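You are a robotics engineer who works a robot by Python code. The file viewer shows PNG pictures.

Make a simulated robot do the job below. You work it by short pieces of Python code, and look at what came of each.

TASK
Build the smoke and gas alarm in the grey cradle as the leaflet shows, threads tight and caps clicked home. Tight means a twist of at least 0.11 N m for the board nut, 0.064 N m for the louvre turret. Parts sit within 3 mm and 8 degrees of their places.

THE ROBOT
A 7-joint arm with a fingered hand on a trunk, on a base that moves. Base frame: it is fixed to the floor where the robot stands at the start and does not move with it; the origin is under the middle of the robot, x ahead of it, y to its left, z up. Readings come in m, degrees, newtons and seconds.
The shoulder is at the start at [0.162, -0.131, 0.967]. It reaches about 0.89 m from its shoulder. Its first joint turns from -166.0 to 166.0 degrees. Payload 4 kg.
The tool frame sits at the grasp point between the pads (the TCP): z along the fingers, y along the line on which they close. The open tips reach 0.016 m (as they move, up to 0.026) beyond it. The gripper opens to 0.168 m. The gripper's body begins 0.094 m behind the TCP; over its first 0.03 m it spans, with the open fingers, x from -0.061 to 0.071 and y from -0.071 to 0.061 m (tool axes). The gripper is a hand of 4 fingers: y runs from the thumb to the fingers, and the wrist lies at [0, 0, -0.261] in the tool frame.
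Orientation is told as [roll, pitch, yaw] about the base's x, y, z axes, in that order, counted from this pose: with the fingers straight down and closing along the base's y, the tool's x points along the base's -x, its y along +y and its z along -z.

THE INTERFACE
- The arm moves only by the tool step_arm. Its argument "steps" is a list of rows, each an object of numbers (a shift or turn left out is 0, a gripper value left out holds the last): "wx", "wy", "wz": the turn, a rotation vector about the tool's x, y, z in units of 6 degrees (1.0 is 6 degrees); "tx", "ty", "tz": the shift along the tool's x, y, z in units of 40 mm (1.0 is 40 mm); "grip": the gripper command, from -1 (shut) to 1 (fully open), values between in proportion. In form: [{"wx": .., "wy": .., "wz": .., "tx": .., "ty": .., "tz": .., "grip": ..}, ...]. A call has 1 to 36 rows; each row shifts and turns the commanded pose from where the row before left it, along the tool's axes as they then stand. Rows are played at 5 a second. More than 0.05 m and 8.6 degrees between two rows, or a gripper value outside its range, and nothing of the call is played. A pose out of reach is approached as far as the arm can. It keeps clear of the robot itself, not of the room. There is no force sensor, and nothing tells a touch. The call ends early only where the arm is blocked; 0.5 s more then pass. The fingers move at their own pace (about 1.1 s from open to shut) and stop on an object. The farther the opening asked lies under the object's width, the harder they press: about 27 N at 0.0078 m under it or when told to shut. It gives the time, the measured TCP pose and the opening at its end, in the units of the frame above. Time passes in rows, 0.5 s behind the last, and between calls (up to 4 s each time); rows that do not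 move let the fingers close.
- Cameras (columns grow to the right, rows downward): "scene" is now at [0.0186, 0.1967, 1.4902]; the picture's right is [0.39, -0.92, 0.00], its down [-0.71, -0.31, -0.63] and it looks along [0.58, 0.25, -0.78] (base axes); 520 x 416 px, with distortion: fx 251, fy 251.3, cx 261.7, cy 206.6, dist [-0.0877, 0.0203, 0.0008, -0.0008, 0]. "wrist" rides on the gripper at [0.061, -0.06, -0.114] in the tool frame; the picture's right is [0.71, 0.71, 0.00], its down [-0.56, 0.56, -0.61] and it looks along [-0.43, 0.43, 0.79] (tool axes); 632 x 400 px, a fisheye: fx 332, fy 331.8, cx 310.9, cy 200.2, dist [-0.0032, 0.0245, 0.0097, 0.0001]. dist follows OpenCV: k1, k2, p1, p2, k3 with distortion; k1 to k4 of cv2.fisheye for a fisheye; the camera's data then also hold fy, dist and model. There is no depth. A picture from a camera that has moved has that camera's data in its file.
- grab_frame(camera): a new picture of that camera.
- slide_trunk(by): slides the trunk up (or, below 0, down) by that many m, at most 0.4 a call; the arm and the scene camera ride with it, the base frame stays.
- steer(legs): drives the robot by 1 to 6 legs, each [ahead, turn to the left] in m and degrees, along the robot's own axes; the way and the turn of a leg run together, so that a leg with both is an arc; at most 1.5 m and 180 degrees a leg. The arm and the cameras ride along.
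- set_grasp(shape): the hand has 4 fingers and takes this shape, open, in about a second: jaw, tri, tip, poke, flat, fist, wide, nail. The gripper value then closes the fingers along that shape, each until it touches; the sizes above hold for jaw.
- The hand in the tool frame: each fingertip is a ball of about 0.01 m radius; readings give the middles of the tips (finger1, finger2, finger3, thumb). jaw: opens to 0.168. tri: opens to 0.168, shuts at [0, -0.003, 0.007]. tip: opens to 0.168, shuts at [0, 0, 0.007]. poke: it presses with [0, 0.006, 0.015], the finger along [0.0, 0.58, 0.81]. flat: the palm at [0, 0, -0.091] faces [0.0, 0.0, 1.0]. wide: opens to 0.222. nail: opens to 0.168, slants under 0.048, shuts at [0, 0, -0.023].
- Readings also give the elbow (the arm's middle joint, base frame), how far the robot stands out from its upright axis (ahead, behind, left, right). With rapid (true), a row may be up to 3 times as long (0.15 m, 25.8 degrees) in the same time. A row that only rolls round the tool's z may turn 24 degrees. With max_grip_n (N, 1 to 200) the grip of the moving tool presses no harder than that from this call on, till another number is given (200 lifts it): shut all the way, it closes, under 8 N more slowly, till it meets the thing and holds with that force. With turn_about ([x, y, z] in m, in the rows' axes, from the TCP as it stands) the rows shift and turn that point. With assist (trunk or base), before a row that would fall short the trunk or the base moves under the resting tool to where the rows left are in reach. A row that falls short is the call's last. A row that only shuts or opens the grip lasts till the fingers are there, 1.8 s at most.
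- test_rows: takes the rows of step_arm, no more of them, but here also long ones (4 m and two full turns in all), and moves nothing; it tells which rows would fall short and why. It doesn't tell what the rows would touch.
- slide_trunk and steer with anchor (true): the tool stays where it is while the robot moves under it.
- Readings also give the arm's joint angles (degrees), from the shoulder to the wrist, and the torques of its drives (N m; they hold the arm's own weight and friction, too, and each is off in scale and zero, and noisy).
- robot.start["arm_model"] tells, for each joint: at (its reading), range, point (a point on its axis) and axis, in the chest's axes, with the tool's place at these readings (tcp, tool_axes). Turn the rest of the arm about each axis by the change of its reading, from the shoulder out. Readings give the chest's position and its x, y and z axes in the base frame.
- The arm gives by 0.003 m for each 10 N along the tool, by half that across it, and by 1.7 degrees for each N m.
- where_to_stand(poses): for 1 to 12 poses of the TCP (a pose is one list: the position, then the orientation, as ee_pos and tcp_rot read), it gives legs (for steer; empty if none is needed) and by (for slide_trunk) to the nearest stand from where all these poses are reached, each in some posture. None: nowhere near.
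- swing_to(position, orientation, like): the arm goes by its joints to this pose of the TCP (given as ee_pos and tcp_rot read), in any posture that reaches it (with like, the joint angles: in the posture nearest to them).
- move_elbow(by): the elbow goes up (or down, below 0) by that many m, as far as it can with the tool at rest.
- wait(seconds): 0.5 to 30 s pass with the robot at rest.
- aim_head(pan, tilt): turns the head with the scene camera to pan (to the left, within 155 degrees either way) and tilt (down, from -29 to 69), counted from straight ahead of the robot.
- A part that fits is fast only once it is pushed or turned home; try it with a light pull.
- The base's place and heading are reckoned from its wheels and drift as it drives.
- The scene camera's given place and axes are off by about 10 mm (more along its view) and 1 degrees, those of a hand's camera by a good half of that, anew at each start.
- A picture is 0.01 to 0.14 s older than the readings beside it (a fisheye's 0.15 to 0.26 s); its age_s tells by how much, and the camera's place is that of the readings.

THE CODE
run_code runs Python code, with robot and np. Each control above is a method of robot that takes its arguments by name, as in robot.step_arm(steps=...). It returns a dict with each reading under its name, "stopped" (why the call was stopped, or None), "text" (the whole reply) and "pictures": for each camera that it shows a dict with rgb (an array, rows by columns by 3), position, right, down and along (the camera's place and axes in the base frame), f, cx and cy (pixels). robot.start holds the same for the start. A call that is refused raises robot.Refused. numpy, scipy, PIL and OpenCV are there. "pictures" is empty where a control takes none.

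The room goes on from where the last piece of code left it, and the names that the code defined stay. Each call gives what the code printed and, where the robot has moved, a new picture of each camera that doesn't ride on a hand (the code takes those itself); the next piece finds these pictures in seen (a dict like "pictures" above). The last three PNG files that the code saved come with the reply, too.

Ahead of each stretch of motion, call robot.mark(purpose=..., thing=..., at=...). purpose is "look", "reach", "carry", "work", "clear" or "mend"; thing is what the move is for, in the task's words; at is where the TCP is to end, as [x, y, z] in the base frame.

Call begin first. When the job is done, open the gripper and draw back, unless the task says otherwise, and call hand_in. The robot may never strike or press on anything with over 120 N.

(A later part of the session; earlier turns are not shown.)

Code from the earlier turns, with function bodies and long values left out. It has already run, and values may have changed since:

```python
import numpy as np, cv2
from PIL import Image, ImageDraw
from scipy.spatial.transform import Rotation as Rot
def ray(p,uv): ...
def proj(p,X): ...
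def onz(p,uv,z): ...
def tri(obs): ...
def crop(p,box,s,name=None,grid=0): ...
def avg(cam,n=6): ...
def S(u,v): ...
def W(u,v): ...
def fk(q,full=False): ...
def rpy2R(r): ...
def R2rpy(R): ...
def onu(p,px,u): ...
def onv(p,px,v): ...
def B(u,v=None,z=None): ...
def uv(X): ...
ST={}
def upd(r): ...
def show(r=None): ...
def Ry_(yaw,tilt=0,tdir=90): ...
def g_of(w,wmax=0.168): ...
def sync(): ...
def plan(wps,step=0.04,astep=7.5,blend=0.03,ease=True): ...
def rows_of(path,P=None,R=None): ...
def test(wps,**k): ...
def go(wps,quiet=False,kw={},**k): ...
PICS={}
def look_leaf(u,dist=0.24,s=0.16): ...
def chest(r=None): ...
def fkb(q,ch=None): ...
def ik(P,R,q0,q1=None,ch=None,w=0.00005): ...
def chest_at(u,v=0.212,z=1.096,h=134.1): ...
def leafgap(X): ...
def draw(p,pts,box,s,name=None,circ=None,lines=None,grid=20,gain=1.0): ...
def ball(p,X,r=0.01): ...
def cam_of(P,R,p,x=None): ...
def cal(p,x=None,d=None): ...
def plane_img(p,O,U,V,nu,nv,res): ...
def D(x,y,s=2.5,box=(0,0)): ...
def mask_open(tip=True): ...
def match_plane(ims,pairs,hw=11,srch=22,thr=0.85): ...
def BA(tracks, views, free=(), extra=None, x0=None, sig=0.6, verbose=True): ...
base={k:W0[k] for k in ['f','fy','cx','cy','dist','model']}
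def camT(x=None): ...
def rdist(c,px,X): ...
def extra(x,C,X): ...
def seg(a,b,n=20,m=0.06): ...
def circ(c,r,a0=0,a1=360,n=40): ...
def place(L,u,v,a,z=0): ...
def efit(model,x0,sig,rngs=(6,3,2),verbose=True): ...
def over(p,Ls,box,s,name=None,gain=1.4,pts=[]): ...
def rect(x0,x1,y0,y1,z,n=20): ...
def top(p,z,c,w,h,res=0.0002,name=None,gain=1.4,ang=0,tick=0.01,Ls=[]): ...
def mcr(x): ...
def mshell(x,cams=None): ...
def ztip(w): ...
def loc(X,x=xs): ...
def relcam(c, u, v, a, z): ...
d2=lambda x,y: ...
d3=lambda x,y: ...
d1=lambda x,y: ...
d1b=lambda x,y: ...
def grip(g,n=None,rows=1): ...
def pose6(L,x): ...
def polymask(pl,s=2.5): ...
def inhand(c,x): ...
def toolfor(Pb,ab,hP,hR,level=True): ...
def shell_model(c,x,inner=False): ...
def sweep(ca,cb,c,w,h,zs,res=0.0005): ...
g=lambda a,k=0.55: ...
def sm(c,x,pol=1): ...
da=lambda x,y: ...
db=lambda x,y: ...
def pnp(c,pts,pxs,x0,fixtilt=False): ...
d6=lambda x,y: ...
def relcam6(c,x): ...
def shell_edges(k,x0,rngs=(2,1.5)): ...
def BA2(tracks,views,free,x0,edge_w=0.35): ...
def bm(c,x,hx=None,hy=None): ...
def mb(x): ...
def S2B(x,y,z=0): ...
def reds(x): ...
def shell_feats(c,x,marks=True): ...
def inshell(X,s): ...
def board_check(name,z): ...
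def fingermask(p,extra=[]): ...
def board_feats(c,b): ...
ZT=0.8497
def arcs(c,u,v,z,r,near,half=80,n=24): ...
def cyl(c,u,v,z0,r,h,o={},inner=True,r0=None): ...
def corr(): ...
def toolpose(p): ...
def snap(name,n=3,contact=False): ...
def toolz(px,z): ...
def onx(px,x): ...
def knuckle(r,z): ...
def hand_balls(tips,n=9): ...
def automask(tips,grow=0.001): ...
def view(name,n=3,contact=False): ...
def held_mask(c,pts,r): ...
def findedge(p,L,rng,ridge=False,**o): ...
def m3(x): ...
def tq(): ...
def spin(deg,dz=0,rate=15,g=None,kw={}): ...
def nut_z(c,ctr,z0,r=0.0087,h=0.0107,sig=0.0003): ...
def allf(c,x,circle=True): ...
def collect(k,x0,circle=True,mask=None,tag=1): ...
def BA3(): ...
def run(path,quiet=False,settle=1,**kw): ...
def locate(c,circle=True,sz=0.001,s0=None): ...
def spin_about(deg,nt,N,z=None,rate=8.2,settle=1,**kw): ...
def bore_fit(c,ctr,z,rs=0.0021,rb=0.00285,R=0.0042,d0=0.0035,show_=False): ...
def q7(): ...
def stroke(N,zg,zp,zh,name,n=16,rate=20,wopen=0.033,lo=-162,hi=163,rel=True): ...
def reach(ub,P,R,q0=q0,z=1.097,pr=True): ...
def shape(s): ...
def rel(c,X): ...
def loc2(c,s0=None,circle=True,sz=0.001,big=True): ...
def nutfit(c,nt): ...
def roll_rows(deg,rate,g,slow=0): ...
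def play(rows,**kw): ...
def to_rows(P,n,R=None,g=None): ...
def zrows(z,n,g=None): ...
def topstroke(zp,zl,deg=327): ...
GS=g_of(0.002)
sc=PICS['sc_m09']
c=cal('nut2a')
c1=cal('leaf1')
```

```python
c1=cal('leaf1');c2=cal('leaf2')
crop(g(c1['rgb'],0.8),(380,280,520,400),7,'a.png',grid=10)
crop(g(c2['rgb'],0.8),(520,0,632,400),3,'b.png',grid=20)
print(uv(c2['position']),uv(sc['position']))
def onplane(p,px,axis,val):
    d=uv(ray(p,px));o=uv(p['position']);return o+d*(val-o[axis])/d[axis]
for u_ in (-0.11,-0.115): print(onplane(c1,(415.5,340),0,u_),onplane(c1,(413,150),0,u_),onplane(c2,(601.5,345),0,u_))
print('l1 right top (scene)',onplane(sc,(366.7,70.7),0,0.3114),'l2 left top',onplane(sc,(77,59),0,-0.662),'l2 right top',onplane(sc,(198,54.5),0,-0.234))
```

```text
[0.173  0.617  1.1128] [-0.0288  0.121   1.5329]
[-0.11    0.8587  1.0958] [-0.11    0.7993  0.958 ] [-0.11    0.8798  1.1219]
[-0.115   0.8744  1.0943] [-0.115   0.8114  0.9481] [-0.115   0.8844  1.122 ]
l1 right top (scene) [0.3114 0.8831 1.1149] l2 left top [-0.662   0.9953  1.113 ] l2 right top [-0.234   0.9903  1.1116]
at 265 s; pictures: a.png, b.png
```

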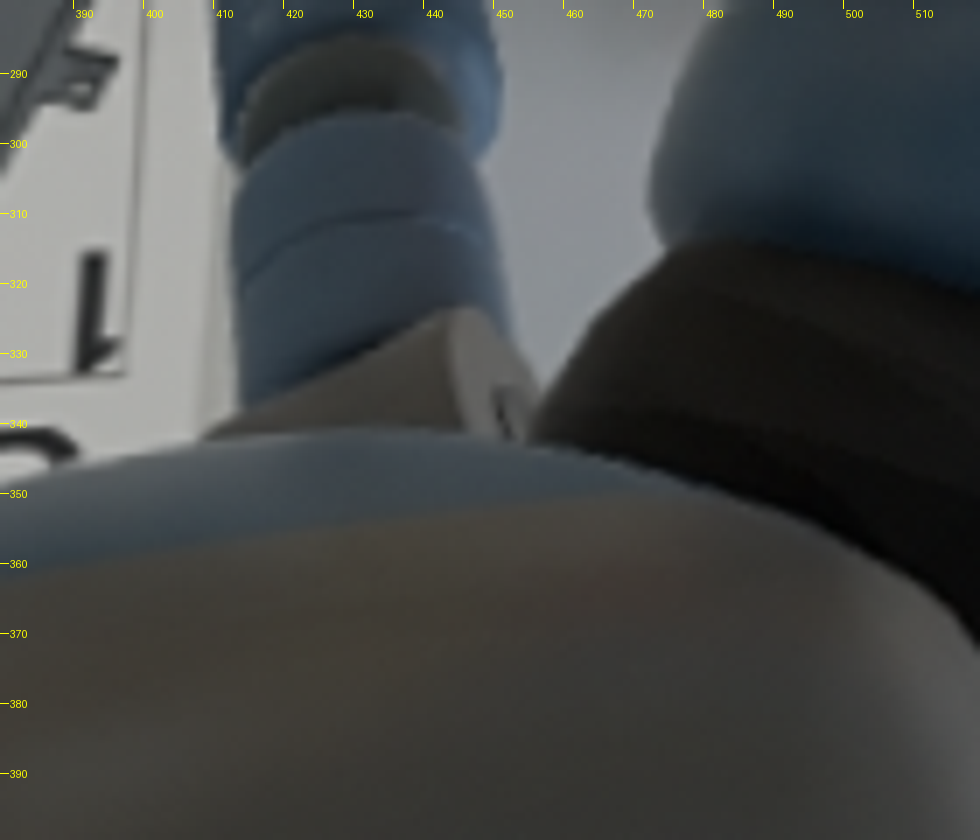

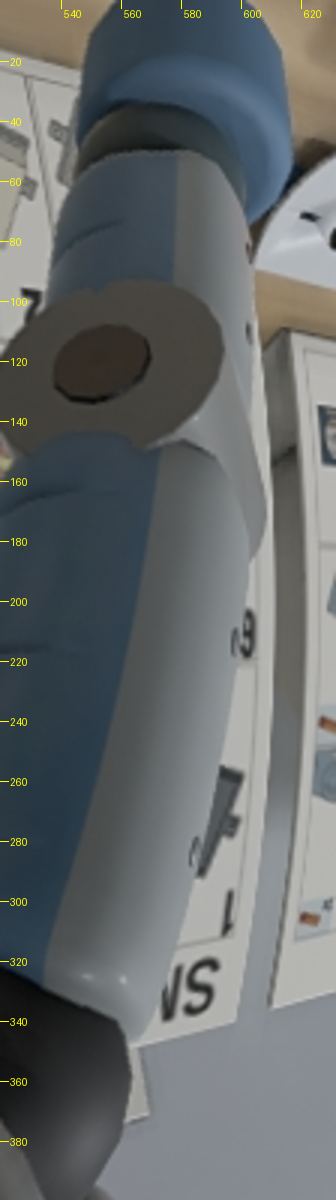

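```python
src='''
def tips_of(w,shape='jaw'):
    r=w/2+0.0092
    T=[[r,0,.007],[0,r,.007],[-r,0,.007],[0,-r,.007]]
    if shape=='tip': T[0]=[.124,0,-.013];T[2]=[-.124,0,-.013]
    return T
def boxd(X,c,A,h):
    q=np.abs((X-c)@A)-h; return np.linalg.norm(np.maximum(q,0),axis=-1)+np.minimum(q.max(-1),0)
def board_box(u0,u1,v0,v1,z1):
    e=np.array([0,v1-v0,z1-ZT]);L=np.linalg.norm(e);e/=L;n=np.cross([1,0,0],e)
    return np.array([(u0+u1)/2,(v0+v1)/2,(ZT+z1)/2]),np.array([[1,0,0],e,n]).T,np.array([(u1-u0)/2,L/2,0.003])
ENV=dict(l1=(-0.113,0.311,0.737,0.886,1.117),l2=(-0.662,-0.232,0.83,0.98,1.117),wall=1.016,rwall=0.705)
def envd(X):
    return dict(l1=boxd(X,*board_box(*ENV['l1'])),l2=boxd(X,*board_box(*ENV['l2'])),wall=ENV['wall']-X[:,1],rwall=ENV['rwall']-X[:,0])
def body_balls():
    L=[]
    for z in (-0.112,-0.128):
        for a in np.arange(0,360,30): L.append((np.array([0.04*np.cos(np.radians(a)),0.04*np.sin(np.radians(a)),z]),0.018,'palm'))
    L+=[(np.array([0.058,-0.058,-0.122]),0.019,'cam'),(np.array([0.05,-0.05,-0.135]),0.018,'cam')]
    L+=[(np.array([0,0,z]),0.042,'wrist') for z in (-0.16,-0.18,-0.2,-0.22,-0.24)]+[(np.array([0,0,-0.261]),0.05,'wrist')]
    return L
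BODY=body_balls()
def balls(P,R,tips,pts=None):
    L=[(X,r,'finger%d'%(i//18+1)) for i,(X,r) in enumerate(hand_balls(tips))]+BODY
    X=uv(P+np.array([l[0] for l in L])@R.T);r=np.array([l[1] for l in L]);nm=[l[2] for l in L]
    if pts is not None:
        F=[uv(pts[5]+(pts[4]-pts[5])*s) for s in (0.5,1)]+[uv(pts[4]+(pts[3]-pts[4])*s) for s in np.linspace(0.15,1,7)]
        X=np.r_[X,F];r=np.r_[r,[0.045]*len(F)];nm=nm+['fore']*len(F)
    return X,r,nm
def clear(P,R,tips,pts=None,pr=True):
    X,r,nm=balls(P,R,tips,pts);out={}
    for k,d in envd(X).items():
        i=np.argmin(d-r);out[k]=(round(float((d-r)[i])*1000,1),nm[i])
    if pr: print(out)
    return out
def fakecam(P,R):
    return cam_of(P,R,base)
'''
open('lib9.py','w').write(src);exec(src)
for P,R in [((-0.19,0.70,0.98),Ry_(-45,20,80)),((-0.21,0.76,0.97),Ry_(-45,20,60)),((-0.2,0.78,0.96),Ry_(-45,25,50))]:
    q,ep,er=ik(B(P),R,[70,20,40,80,0,60,0]);pts=fkb(q)[2];print(np.round(q),ep);clear(B(P),R,tips_of(0.06),pts)
    cc=fakecam(B(P),R);print(uv(cc['position']),np.round(proj(cc,B(np.array([[-0.138,0.972,0.86],[-0.045,0.97,0.86],[0.1,0.97,0.86]])))))
Image.fromarray(automask(tips_of(0.06))).save('a.png')
```

```text
[ 60.  34.  -6. 132.   2.  34.  -6.] 5.662644872913432e-07
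{'l1': (84.7, 'finger3'), 'l2': (137.4, 'finger2'), 'wall': (253.8, 'finger2'), 'rwall': (816.1, 'finger3')}
[-0.2551  0.597   1.0635] [[407. 212.]
 [352. 245.]
 [284. 284.]]
[ 57.  26.  10. 115.  14.  37.  -4.] 4.106172421389263e-07
{'l1': (55.1, 'finger3'), 'l2': (76.0, 'finger2'), 'wall': (191.0, 'finger2'), 'rwall': (842.2, 'finger3')}
[-0.2863  0.6618  1.0497] [[388. 208.]
 [328. 238.]
 [259. 271.]]
[ 56.  24.  16. 112.  22.  33.  -6.] 3.7624495384605654e-07
{'l1': (37.9, 'finger3'), 'l2': (59.3, 'finger2'), 'wall': (173.0, 'finger2'), 'rwall': (838.4, 'finger3')}
[-0.2853  0.6804  1.028 ] [[394. 191.]
 [330. 218.]
 [258. 247.]]
at 265 s; pictures: a.png
```

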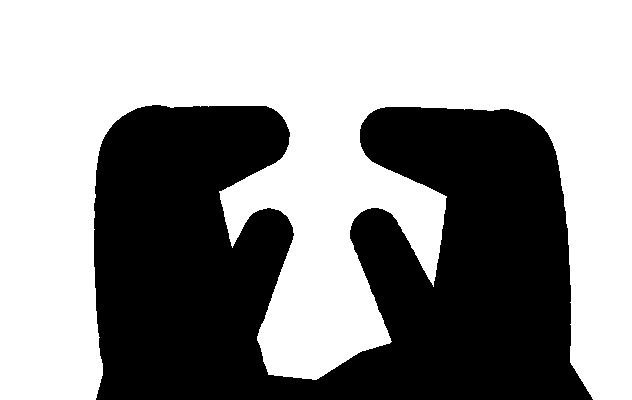

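```python
T=np.array([[-0.138,0.972,0.86],[-0.045,0.97,0.86],[0.05,0.97,0.86],[0.15,0.97,0.86],[0.28,0.97,0.86]])
W_=Image.new('RGB',(1264,800))
for i,(P,R,w) in enumerate([((-0.215,0.79,0.97),Ry_(-65,15,30),0.10),((-0.215,0.79,0.97),Ry_(-55,15,30),0.10),((-0.22,0.80,0.97),Ry_(-60,10,30),0.09),((-0.22,0.79,0.98),Ry_(-60,25,30),0.10)]):
    q,ep,er=ik(B(P),R,[70,20,40,80,0,60,0]);pts=fkb(q)[2];print(np.round(q),round(ep,4));clear(B(P),R,tips_of(w),pts)
    cc=fakecam(B(P),R);print(uv(cc['position']))
    im=Image.fromarray(automask(tips_of(w))).convert('RGB');d=ImageDraw.Draw(im)
    for X in proj(cc,B(T)): d.ellipse([X[0]-4,X[1]-4,X[0]+4,X[1]+4],fill=(255,0,0))
    for L in (seg((-0.113,0.737,0.85),(-0.113,0.886,1.117),20,0),seg((-0.232,0.83,0.85),(-0.232,0.98,1.117),20,0)): d.line([tuple(a) for a in proj(cc,B(L))],fill=(0,160,255),width=2)
    W_.paste(im,((i%2)*632,(i//2)*400))
W_.save('a.png')
```

```text
[58. 21. 25. 93. 24. 54.  9.] 0.0
{'l1': (42.1, 'finger3'), 'l2': (46.4, 'finger2'), 'wall': (148.4, 'finger2'), 'rwall': (847.7, 'finger3')}
[-0.3173  0.7325  1.0597]
[60. 20. 25. 94. 24. 54. -0.] 0.0
{'l1': (36.3, 'finger3'), 'l2': (37.9, 'finger2'), 'wall': (144.8, 'finger2'), 'rwall': (844.6, 'finger3')}
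[-0.3085  0.7195  1.06  ]
[62. 20. 27. 88. 18. 59.  7.] 0.0
{'l1': (43.5, 'finger3'), 'l2': (32.9, 'finger2'), 'wall': (135.1, 'finger2'), 'rwall': (847.6, 'finger3')}
[-0.311   0.7399  1.0697]
[55. 18. 25. 96. 37. 47.  2.] 0.0
{'l1': (48.9, 'finger3'), 'l2': (46.3, 'finger2'), 'wall': (152.1, 'finger2'), 'rwall': (856.9, 'finger3')}
[-0.3301  0.7189  1.0481]
at 265 s; pictures: a.png
```

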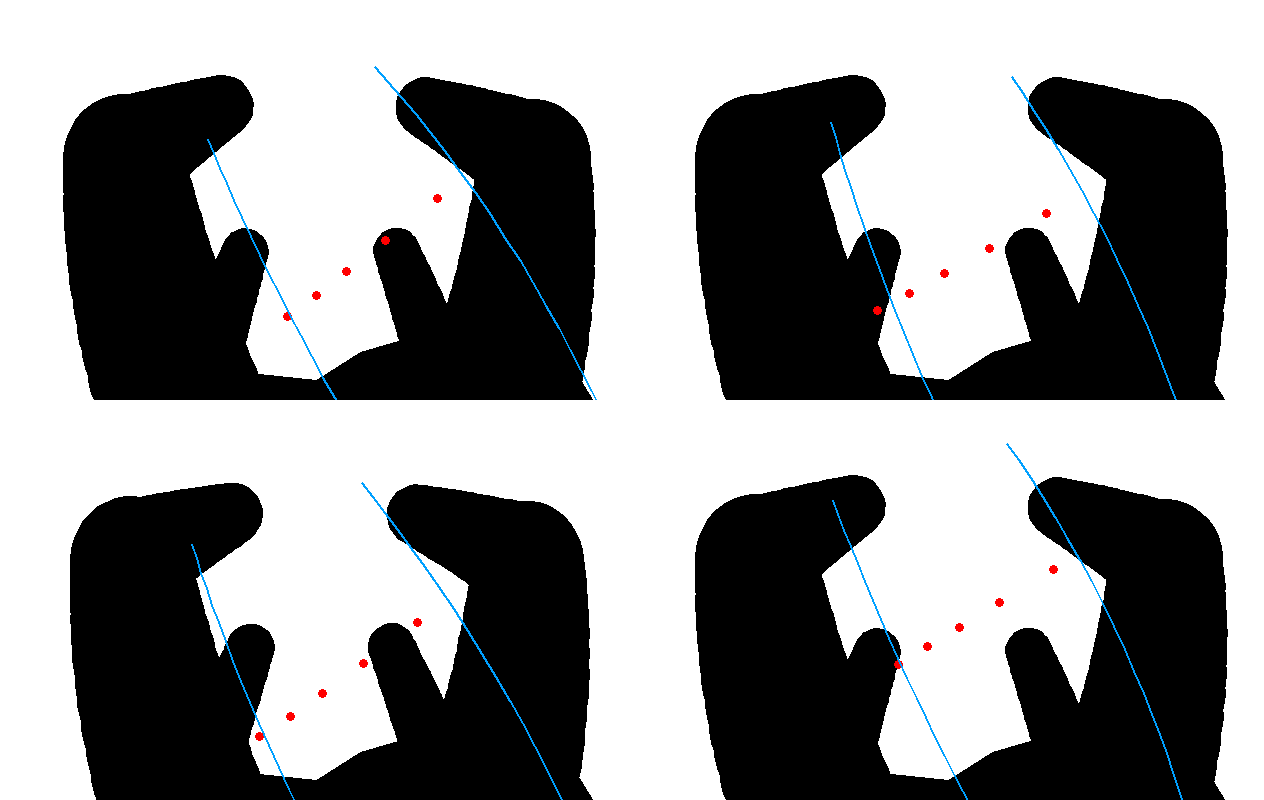

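```python
def pathclear(path,sh='jaw',q=None):
    q=np.array(ST['r']['joint angles'] if q is None else q,float);worst={}
    for i,(P,R,gg) in enumerate(path):
        q,ep,er=ik(P,R,q);o=clear(P,R,tips_of((gg+1)/2*0.168,sh),fkb(q)[2],pr=False)
        for k,v in o.items():
            if k not in worst or v[0]<worst[k][0]: worst[k]=v+(i,)
    print(len(path),'rows',worst,'q end',np.round(q),round(ep,4));return worst
robot.mark(purpose='clear',thing='second board nut',at=[float(a) for a in B(0.372,0.465,0.93)])
run([(B(0.3723,0.4654,z),ST['cR'],ST['g']) for z in (0.886,0.897,0.91)],quiet=True,settle=0) if False else None
R1=ST['cR'];Rz=lambda a:Rot.from_euler('z',a,degrees=True).as_matrix()
print(R2rpy(R1))
wps=[dict(P=B(0.3723,0.4654,0.915),step=0.015),dict(P=B(0.33,0.50,0.97),R=Rz(35)@R1),dict(P=B(0.06,0.59,0.99),R=Rz(110)@R1,g=g_of(0.05)),dict(P=B(-0.19,0.67,0.99),R=Ry_(-85,12,30),g=g_of(0.08)),dict(P=B(-0.22,0.79,0.98),R=Ry_(-62,25,30),g=g_of(0.10),step=0.03)]
path=plan(wps,astep=8.2);pathclear(path);print(robot.test_rows(steps=rows_of(path)[:36])['text'])
```

```text
[ 0.   0.  92.1]
32 rows {'l1': (50.1, 'finger3', 31), 'l2': (48.0, 'finger2', 31), 'wall': (152.9, 'finger2', 31), 'rwall': (231.7, 'cam', 1)} q end [43. 33. 28. 90. 36. 48. -1.] 0.0
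every row is in reach
fingertips at the last pose, as now bent (base frame): [[0.403, 0.721, 0.972], [0.414, 0.718, 0.977], [0.409, 0.706, 0.977], [0.399, 0.709, 0.972]]
at 265 s; pictures: scene
```

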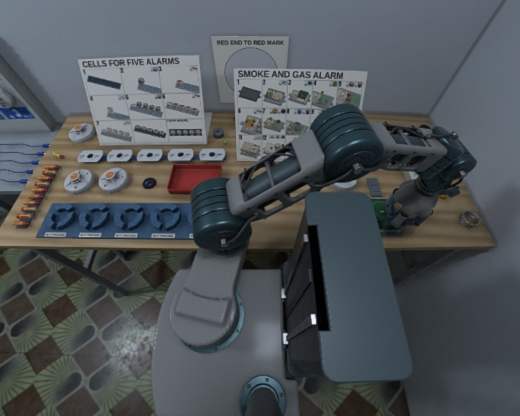

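```python
robot.mark(purpose='reach',thing='brown sensor',at=[float(a) for a in B(-0.22,0.79,0.98)])
ST['halt']=False;run(path,settle=2)
c=view('back1',8);crop(g(c['rgb'],0.75),(0,0,632,400),2.4,'a.png',grid=50)
sc=avg('scene',8);PICS['sc_back1']=sc;crop(g(sc['rgb'],0.7),(130,30,290,190),6,'b.png',grid=20)
```

```text
t 271.8 uvz [-0.2212  0.7904  0.9801] rot [18.4, -16.8, -65.0] w 0.099 jaw stop None
  q [42.9, 33.6, 28.7, 89.1, 37.3, 48.5, -1.2] tq [-0.18, 0.34, -15.27, -5.09, 0.54, -0.46, 0.01] chestz 1.099 base [-0.0868  0.2066] 134.4
  err uvz mm [-1.2  0.4  0.1] deg [-0.4   0.1  -0.33]
at 272 s; pictures: scene, a.png, b.png
```

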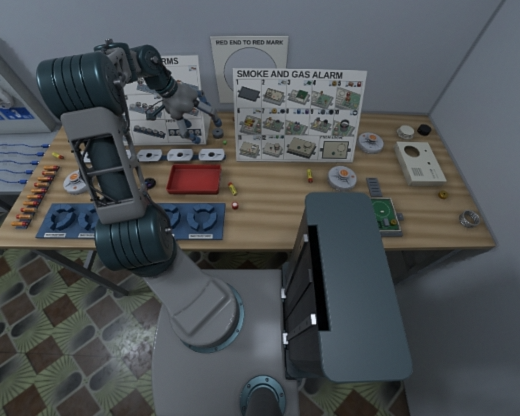

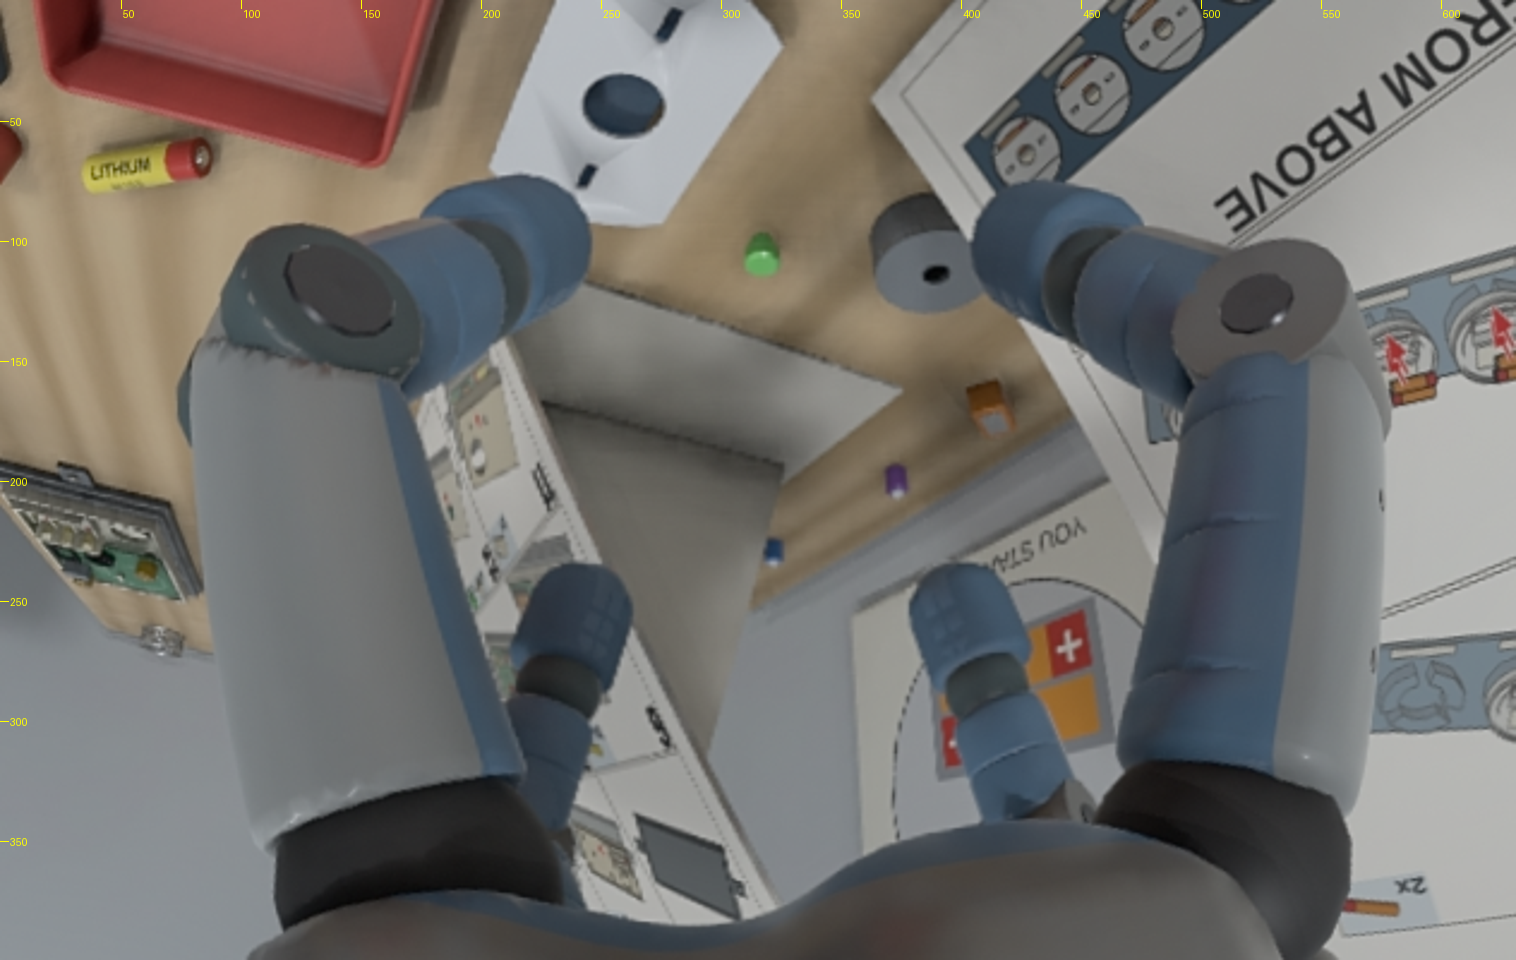

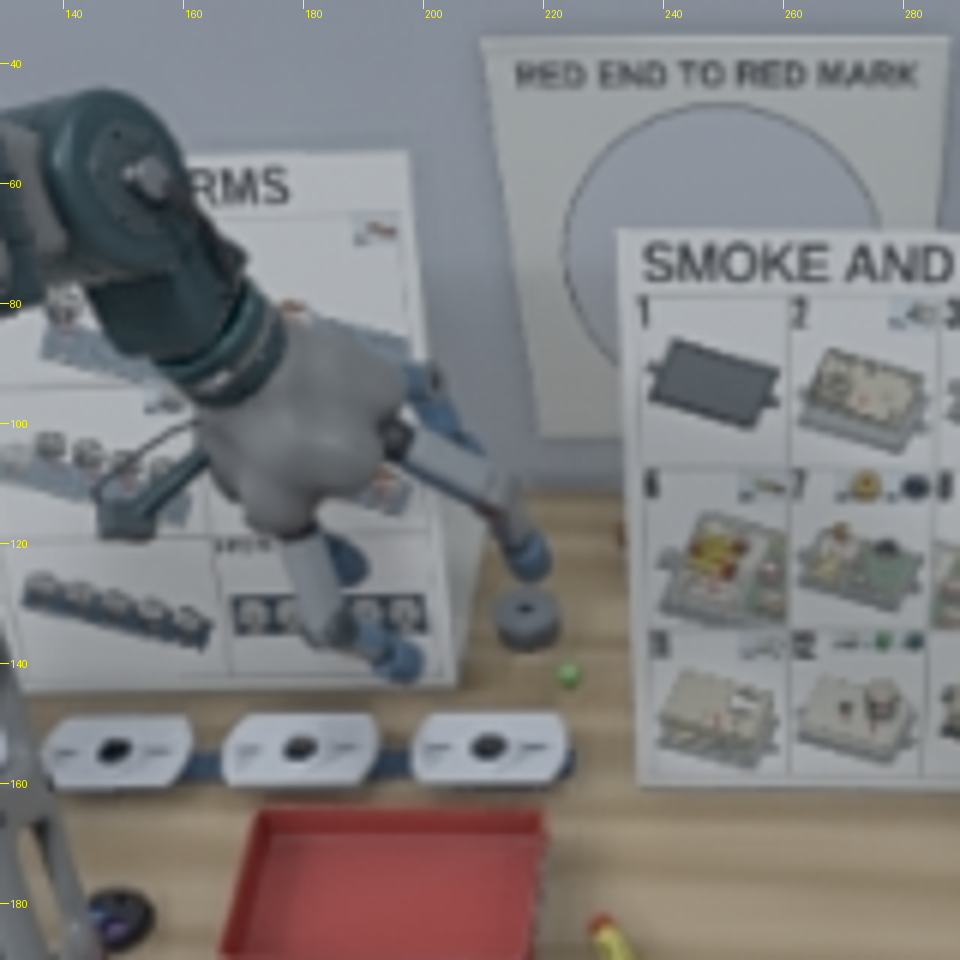

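```python
c=cal('back1')
W_=Image.new('RGB',(1600,1000))
W_.paste(crop(g(c['rgb'],0.7),(390,148,434,192),12,grid=10),(0,0))
W_.paste(crop(g(c['rgb'],0.7),(352,178,396,222),12,grid=10),(535,0))
W_.paste(crop(g(c['rgb'],0.7),(300,207,344,251),12,grid=10),(1070,0))
W_.paste(crop(g(c['rgb'],0.7),(297,87,337,125),12,grid=10),(0,535))
W_.paste(crop(g(c['rgb'],0.7),(350,70,430,140),6.5,grid=10),(535,535))
W_.paste(crop(g(c['rgb'],0.7),(25,45,100,90),7,grid=10),(1070,535))
W_.save('a.png')
for nm,px in dict(foot_back_left=D(902,388,2.4),rib_back=D(783,464,2.4),rib_front=D(541,401,2.4),foot_left=D(590,283,2.4),wall_a=D(1065,420,2.4),wall_b=D(752,610,2.4),l2_foot=D(872,100,2.4)).items(): print(nm,uv(onz(c,px,ZT+0.002)))
u_=uv(onz(c,D(783,464,2.4),ZT+0.003))[0];print('rib top',onplane(c,D(709,755,2.4),0,u_))
for px in [D(510,335,2.4),D(600,555,2.4),D(709,762,2.4),D(778,900,2.4)]: print('edge',onplane(c,px,0,-0.111))
for px in [D(1012,320,2.4),D(1160,545,2.4)]: print('edge2',onplane(c,px,0,-0.23))
```

```text
foot_back_left [-0.1096  0.9249  0.8517]
rib_back [-0.0239  0.9133  0.8517]
rib_front [-0.0268  0.7836  0.8517]
foot_left [-0.1133  0.7779  0.8517]
wall_a [-0.128   1.0164  0.8517]
wall_b [0.1956 1.0148 0.8517]
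l2_foot [-0.2294  0.8231  0.8517]
rib top [-0.0255  0.8702  1.003 ]
edge [-0.111   0.7524  0.8829]
edge [-0.111   0.7913  0.9562]
edge [-0.111  0.829  1.018]
edge [-0.111   0.8522  1.0614]
edge2 [-0.23    0.8577  0.9232]
edge2 [-0.23    0.9011  0.9788]
at 272 s; pictures: a.png
```

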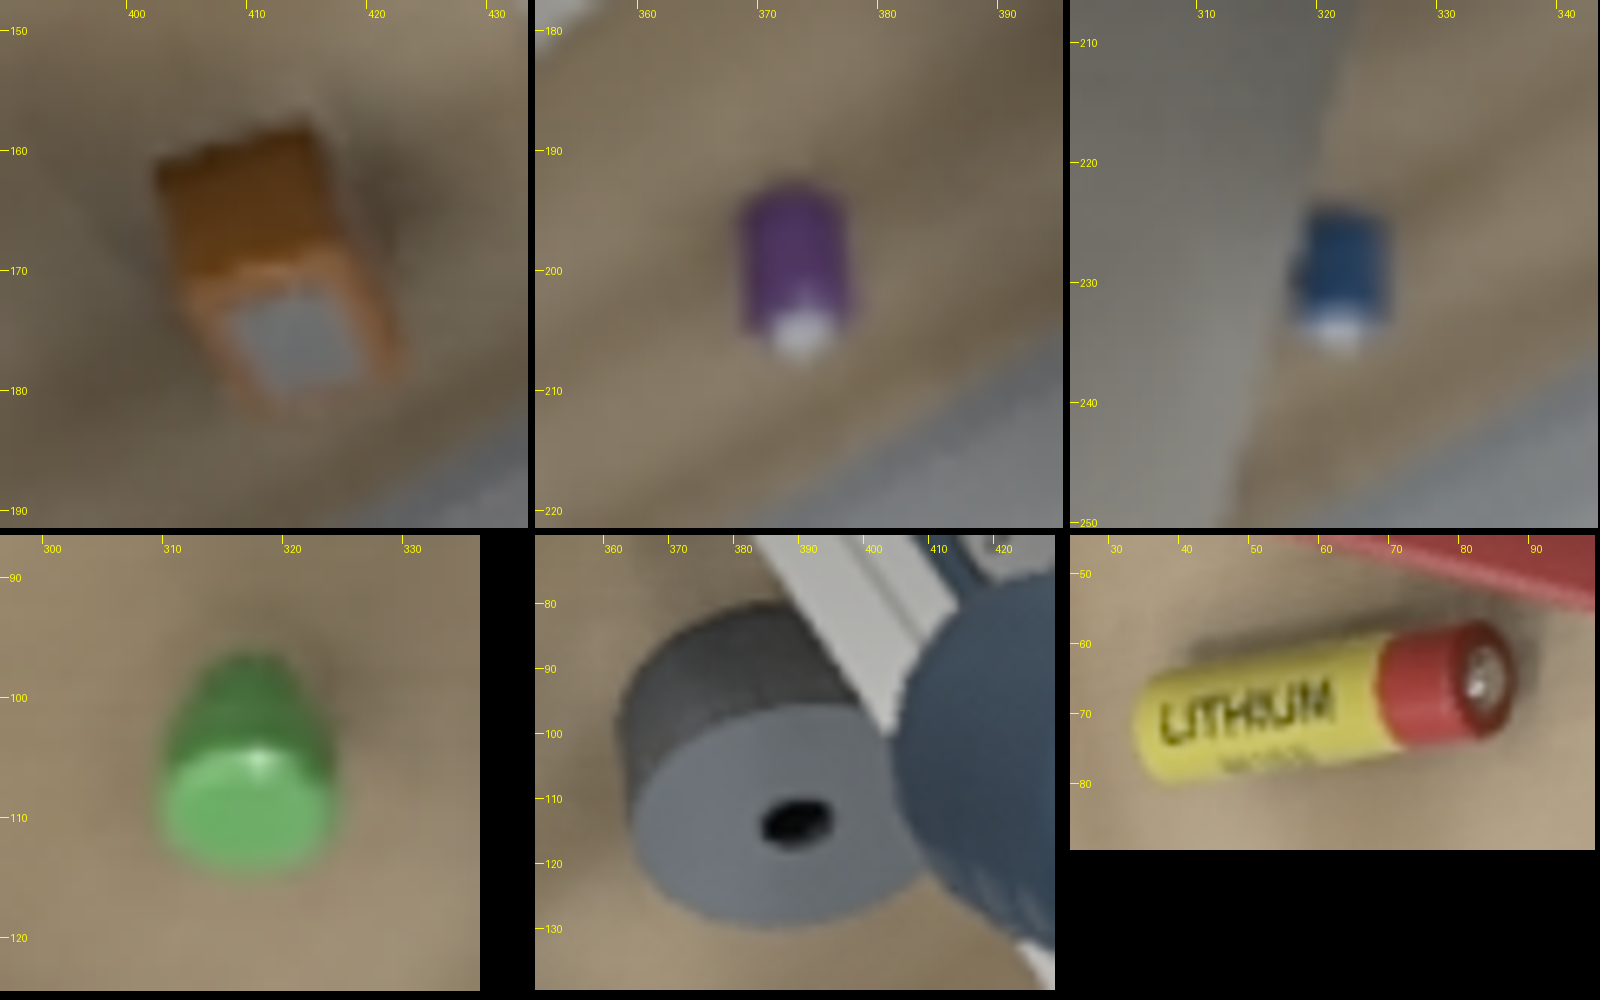

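```python
def height_at(c,px,X):
    d=uv(ray(c,px));o=uv(c['position']);t=((X[:2]-o[:2])@d[:2])/(d[:2]@d[:2]);return (o+d*t)[2]
b0=uv(onz(c,(402.5,161),ZT));b1=uv(onz(c,(415.3,157.7),ZT));print('brown bottom',b0,b1,np.linalg.norm(b1-b0))
h=(height_at(c,(404.3,171.5),b0)+height_at(c,(417.5,168),b1))/2;print('h',h-ZT)
tp=np.array([uv(onz(c,p,h)) for p in [(404.3,171.5),(417.5,168),(423,179),(410,183)]]);print(tp,tp.mean(0),np.linalg.norm(tp[2]-tp[1]),np.degrees(np.arctan2(*(tp[2]-tp[1]+tp[3]-tp[0])[[1,0]])))
for nm,pb,pt,wpx in [('purple',(372.8,195),(373.5,204.3),9.3),('blue',(322.5,225.5),(322,233.3),7.5),('lens',(317.3,99.5),(317.1,109.7),14.5)]:
    X=uv(onz(c,pb,ZT));print(nm,X,'h',height_at(c,pt,X)-ZT,'dia',wpx/332*np.linalg.norm(X-uv(c['position'])))
c2=cal('nut2a');print('purple tri',uv(tri([(c,(373.2,199.5)),(c2,(21.8,340.5))])[0]))
gc=efit(lambda x:cyl(c,x[0],x[1],ZT,x[2],x[3]),[-0.197,0.88,0.019,0.018],[.005,.005,.003,.004],rngs=(8,4,2))
over(c,[L for _,L,_ in cyl(c,gc[0],gc[1],ZT,gc[2],gc[3])],(340,60,440,140),8,'a.png')
```

```text
brown bottom [-0.1224  0.9538  0.8497] [-0.1346  0.9622  0.8497] 0.014784174667789031
h 0.013526179769753122
[[-0.1222  0.9538  0.8632]
 [-0.1347  0.962   0.8632]
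 [-0.1208  0.9847  0.8632]
 [-0.1065  0.9772  0.8632]] [-0.121   0.9694  0.8632] 0.02659947636032062 57.31971495626945
purple [-0.0433  0.9728  0.8497] h 0.013393172789225916 dia 0.012085332614597771
blue [0.072  0.9643 0.8497] h 0.01290260040553981 dia 0.011563728224673143
lens [-0.1595  0.8254  0.8497] h 0.011878115902834385 dia 0.012377591067786122
purple tri [-0.0353  0.9784  0.8514]
fit [-0.1904  0.8757  0.0213  0.0187] n 48 med 0.09 inl 0.96
at 272 s; pictures: a.png
```

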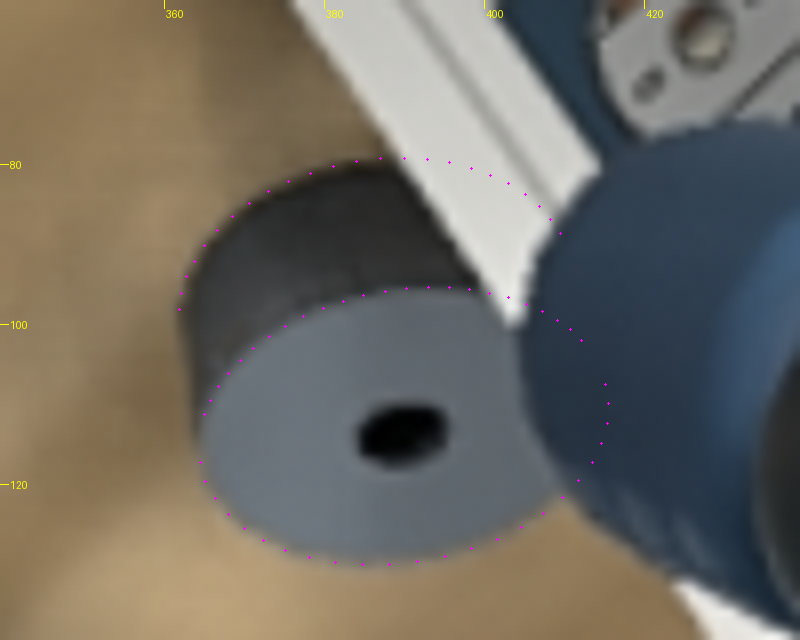

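```python
sc=PICS['sc_back1'];q=ST['r']['joint angles'];P_,R_,pts=fkb(q)
print([np.round(uv(p),3).tolist() for p in pts])
im=crop(g(sc['rgb'],0.7),(20,20,320,416),2.6,grid=20);d=ImageDraw.Draw(im)
f=lambda X:tuple((proj(sc,X)-[20,20]+.5)*2.6)
d.line([f(p) for p in pts]+[f(P_)],fill=(255,0,0))
for z in (0.80,0.85,0.9):
    x,y=f(np.r_[pts[0][:2],z]);d.ellipse([x-2,y-2,x+2,y+2],fill=(0,255,0));d.text((x+3,y),str(z),fill=(0,255,0))
im.save('a.png')
for n,p in PICS.items():
    if 'r' not in p or 'chest position' not in p['r']: continue
    o,A=chest(p['r']);X=o+A@np.array([0.1,-0.1,-0.26]);px=proj(p,X)
    if 0<px[0]<632 and 0<px[1]<380 and (X-p['position'])@p['along']>0: print(n,np.round(px),np.round(uv(p['position']),2),round(o[2],3),end=' | ')
```

```text
[[-0.147, 0.209, 0.939], [-0.268, 0.323, 1.019], [-0.268, 0.323, 1.099], [-0.303, 0.476, 1.312], [-0.348, 0.675, 1.245], [-0.316, 0.736, 1.217], [-0.29, 0.751, 1.154]]
side1 [619. 130.] [0.47 0.39 1.04] 1.098 | nut1d [629. 124.] [0.38 0.5  1.02] 1.097 | nut1t2 [  1. 180.] [0.23 0.58 1.  ] 1.097 | nut1u0 [151. 317.] [0.28 0.62 1.  ] 1.097 | nut1u1 [331. 351.] [0.34 0.61 1.  ] 1.097 | nut1u2 [495. 301.] [0.38 0.57 1.  ] 1.097 | nut1v [495. 296.] [0.38 0.57 1.01] 1.097 | nut1y3 [  3. 182.] [0.22 0.58 1.  ] 1.097 | nut1z0 [233. 342.] [0.3  0.62 1.  ] 1.097 | nut1z1 [490. 304.] [0.38 0.57 1.  ] 1.095 | nut1A [488. 300.] [0.38 0.57 1.01] 1.097 | nut1B [488. 300.] [0.38 0.57 1.01] 1.097 | nut1G [491. 304.] [0.38 0.57 1.  ] 1.097 | nut1H [488. 302.] [0.38 0.57 1.01] 1.097 | nut1Ig [488. 308.] [0.38 0.57 1.01] 1.099 | nut1I [486. 306.] [0.38 0.57 1.01] 1.099 | nut1Jg [485. 307.] [0.38 0.57 1.01] 1.099 | nut1J [485. 303.] [0.38 0.57 1.01] 1.099 | nut1K [174. 322.] [0.28 0.62 1.01] 1.099 | nut1L [267. 351.] [0.32 0.62 1.01] 1.1 |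 nut2b [  6. 323.] [-0.8   0.39  1.01] 1.1 | nut2d [  8. 318.] [-0.8   0.39  1.01] 1.099 | nut2j [631. 301.] [0.43 0.4  1.02] 1.099 |
at 272 s; pictures: a.png
```

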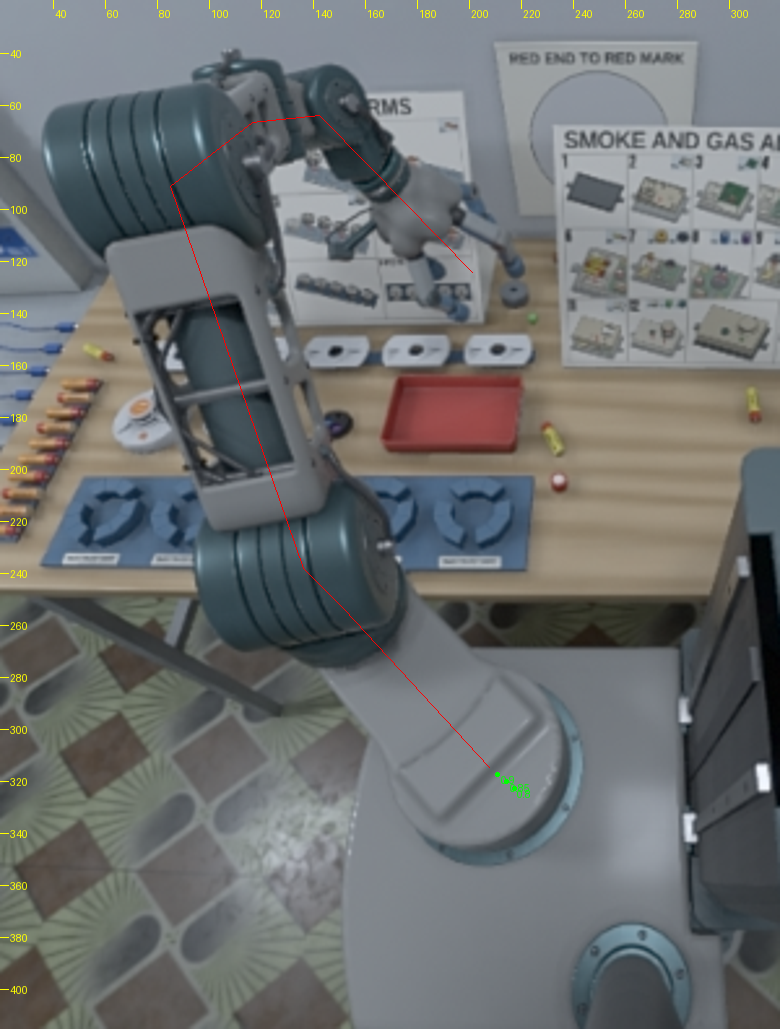

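```python
W_=Image.new('RGB',(1264,1200))
for i,n in enumerate(['nut1u0','nut1u1','nut1K','nut1L','nut1z0','nut1t2']):
    p=cal(n);im=crop(g(p['rgb'],0.55),(0,0,632,400),1);d=ImageDraw.Draw(im)
    o,A=chest(PICS[n]['r'])
    for z,col in ((-0.2,(255,0,0)),(-0.25,(0,255,0)),(-0.3,(0,128,255))):
        L=np.array([o+A@np.array([x,-0.14,z]) for x in np.linspace(-0.12,0.12,13)])
        for X in proj(p,L): d.ellipse([X[0]-1,X[1]-1,X[0]+1,X[1]+1],fill=col)
    W_.paste(im,((i%2)*632,(i//2)*400))
W_.save('a.png')
for z in (0.85,0.88,0.91,0.94): print(z,[np.round(uv(onz(sc,px,z))[:2],3).tolist() for px in [(205,269),(280,269),(152,370),(159,310),(156,415),(243.5,313),(205,352)]])
```

```text
0.85 [[-0.184, 0.343], [0.026, 0.341], [-0.287, 0.095], [-0.294, 0.232], [-0.262, 0.008], [-0.073, 0.226], [-0.164, 0.135]]
0.88 [[-0.177, 0.333], [0.023, 0.331], [-0.276, 0.096], [-0.283, 0.227], [-0.252, 0.013], [-0.071, 0.221], [-0.158, 0.135]]
0.91 [[-0.17, 0.323], [0.021, 0.322], [-0.264, 0.098], [-0.271, 0.222], [-0.242, 0.018], [-0.069, 0.216], [-0.152, 0.134]]
0.94 [[-0.163, 0.314], [0.019, 0.312], [-0.253, 0.099], [-0.259, 0.218], [-0.231, 0.023], [-0.067, 0.212], [-0.146, 0.134]]
at 272 s; pictures: a.png
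```

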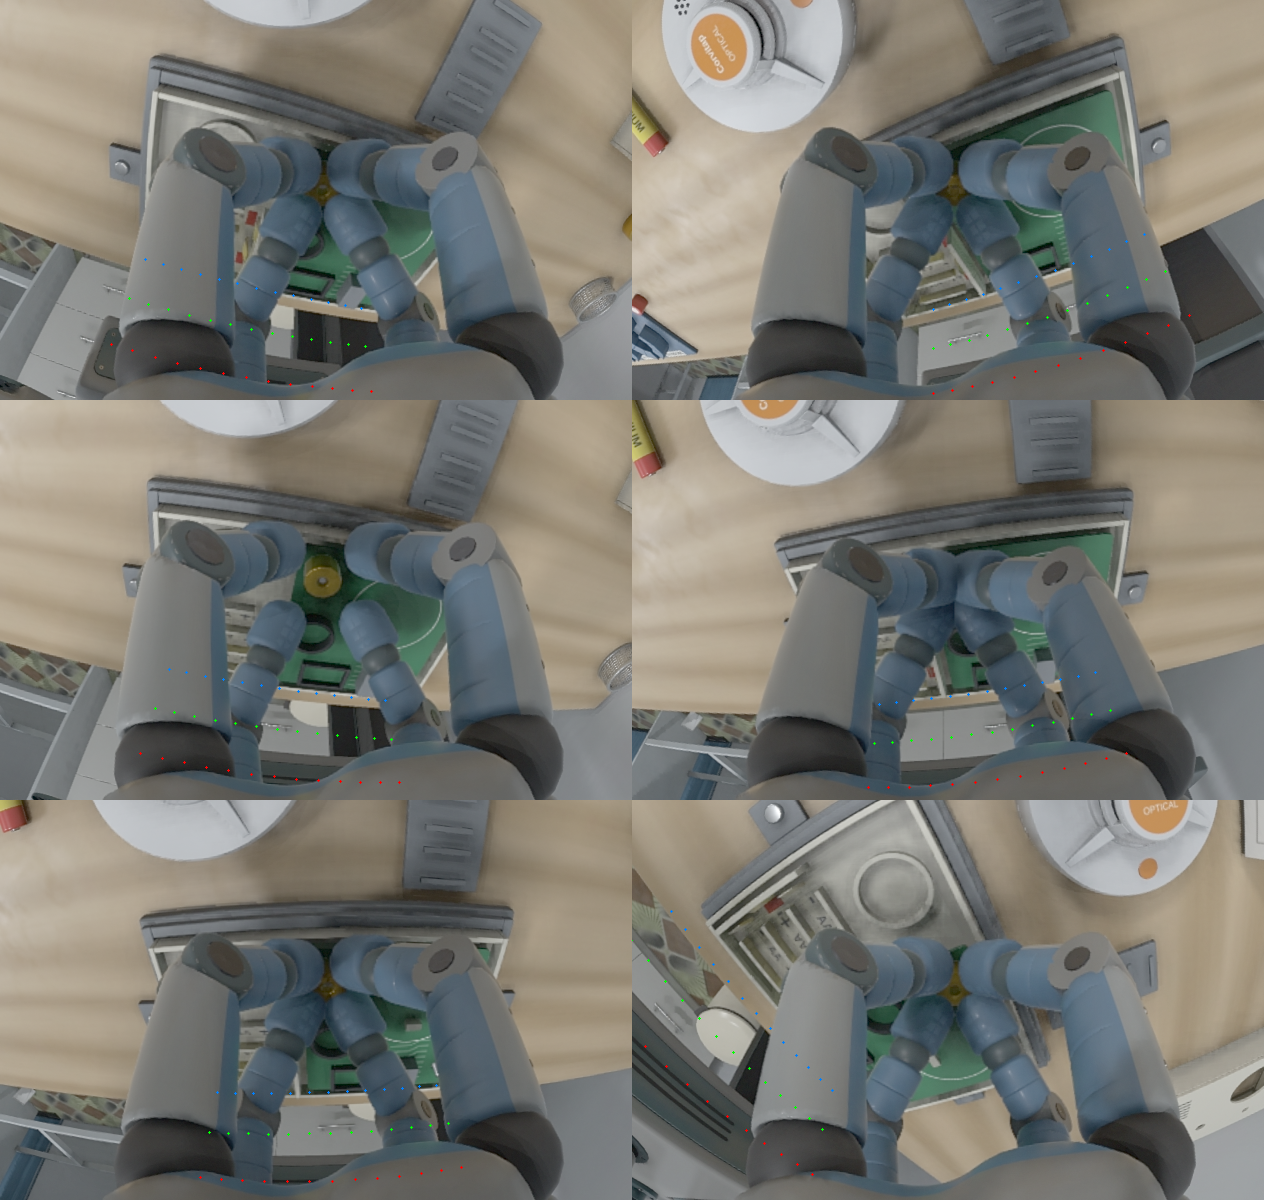

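```python
def plat(n,box,s):
    p=cal(n);im=crop(g(p['rgb'],0.5),box,s,grid=20);d=ImageDraw.Draw(im);o,A=chest(PICS[n]['r'])
    for z,col in ((-0.16,(255,255,0)),(-0.2,(255,0,0)),(-0.225,(255,0,255)),(-0.25,(0,255,0))):
        L=np.array([o+A@np.array([x,-0.107,z]) for x in np.linspace(-0.12,0.14,27)])
        for X in (proj(p,L)-box[:2]+.5)*s: d.ellipse([X[0]-1,X[1]-1,X[0]+1,X[1]+1],fill=col)
    return im
W_=Image.new('RGB',(1600,1100))
W_.paste(plat('nut1t2',(0,130,200,400),4),(0,0));W_.paste(plat('nut1L',(200,290,400,400),4),(800,0));W_.paste(plat('nut1u1',(432,240,632,400),4),(800,450))
W_.save('a.png')
W_=Image.new('RGB',(1600,1100))
W_.paste(plat('nut2b',(0,130,200,400),4),(0,0));W_.paste(plat('side1',(432,0,632,270),4),(800,0));W_.save('b.png')
```

```text
at 272 s; pictures: a.png, b.png
```

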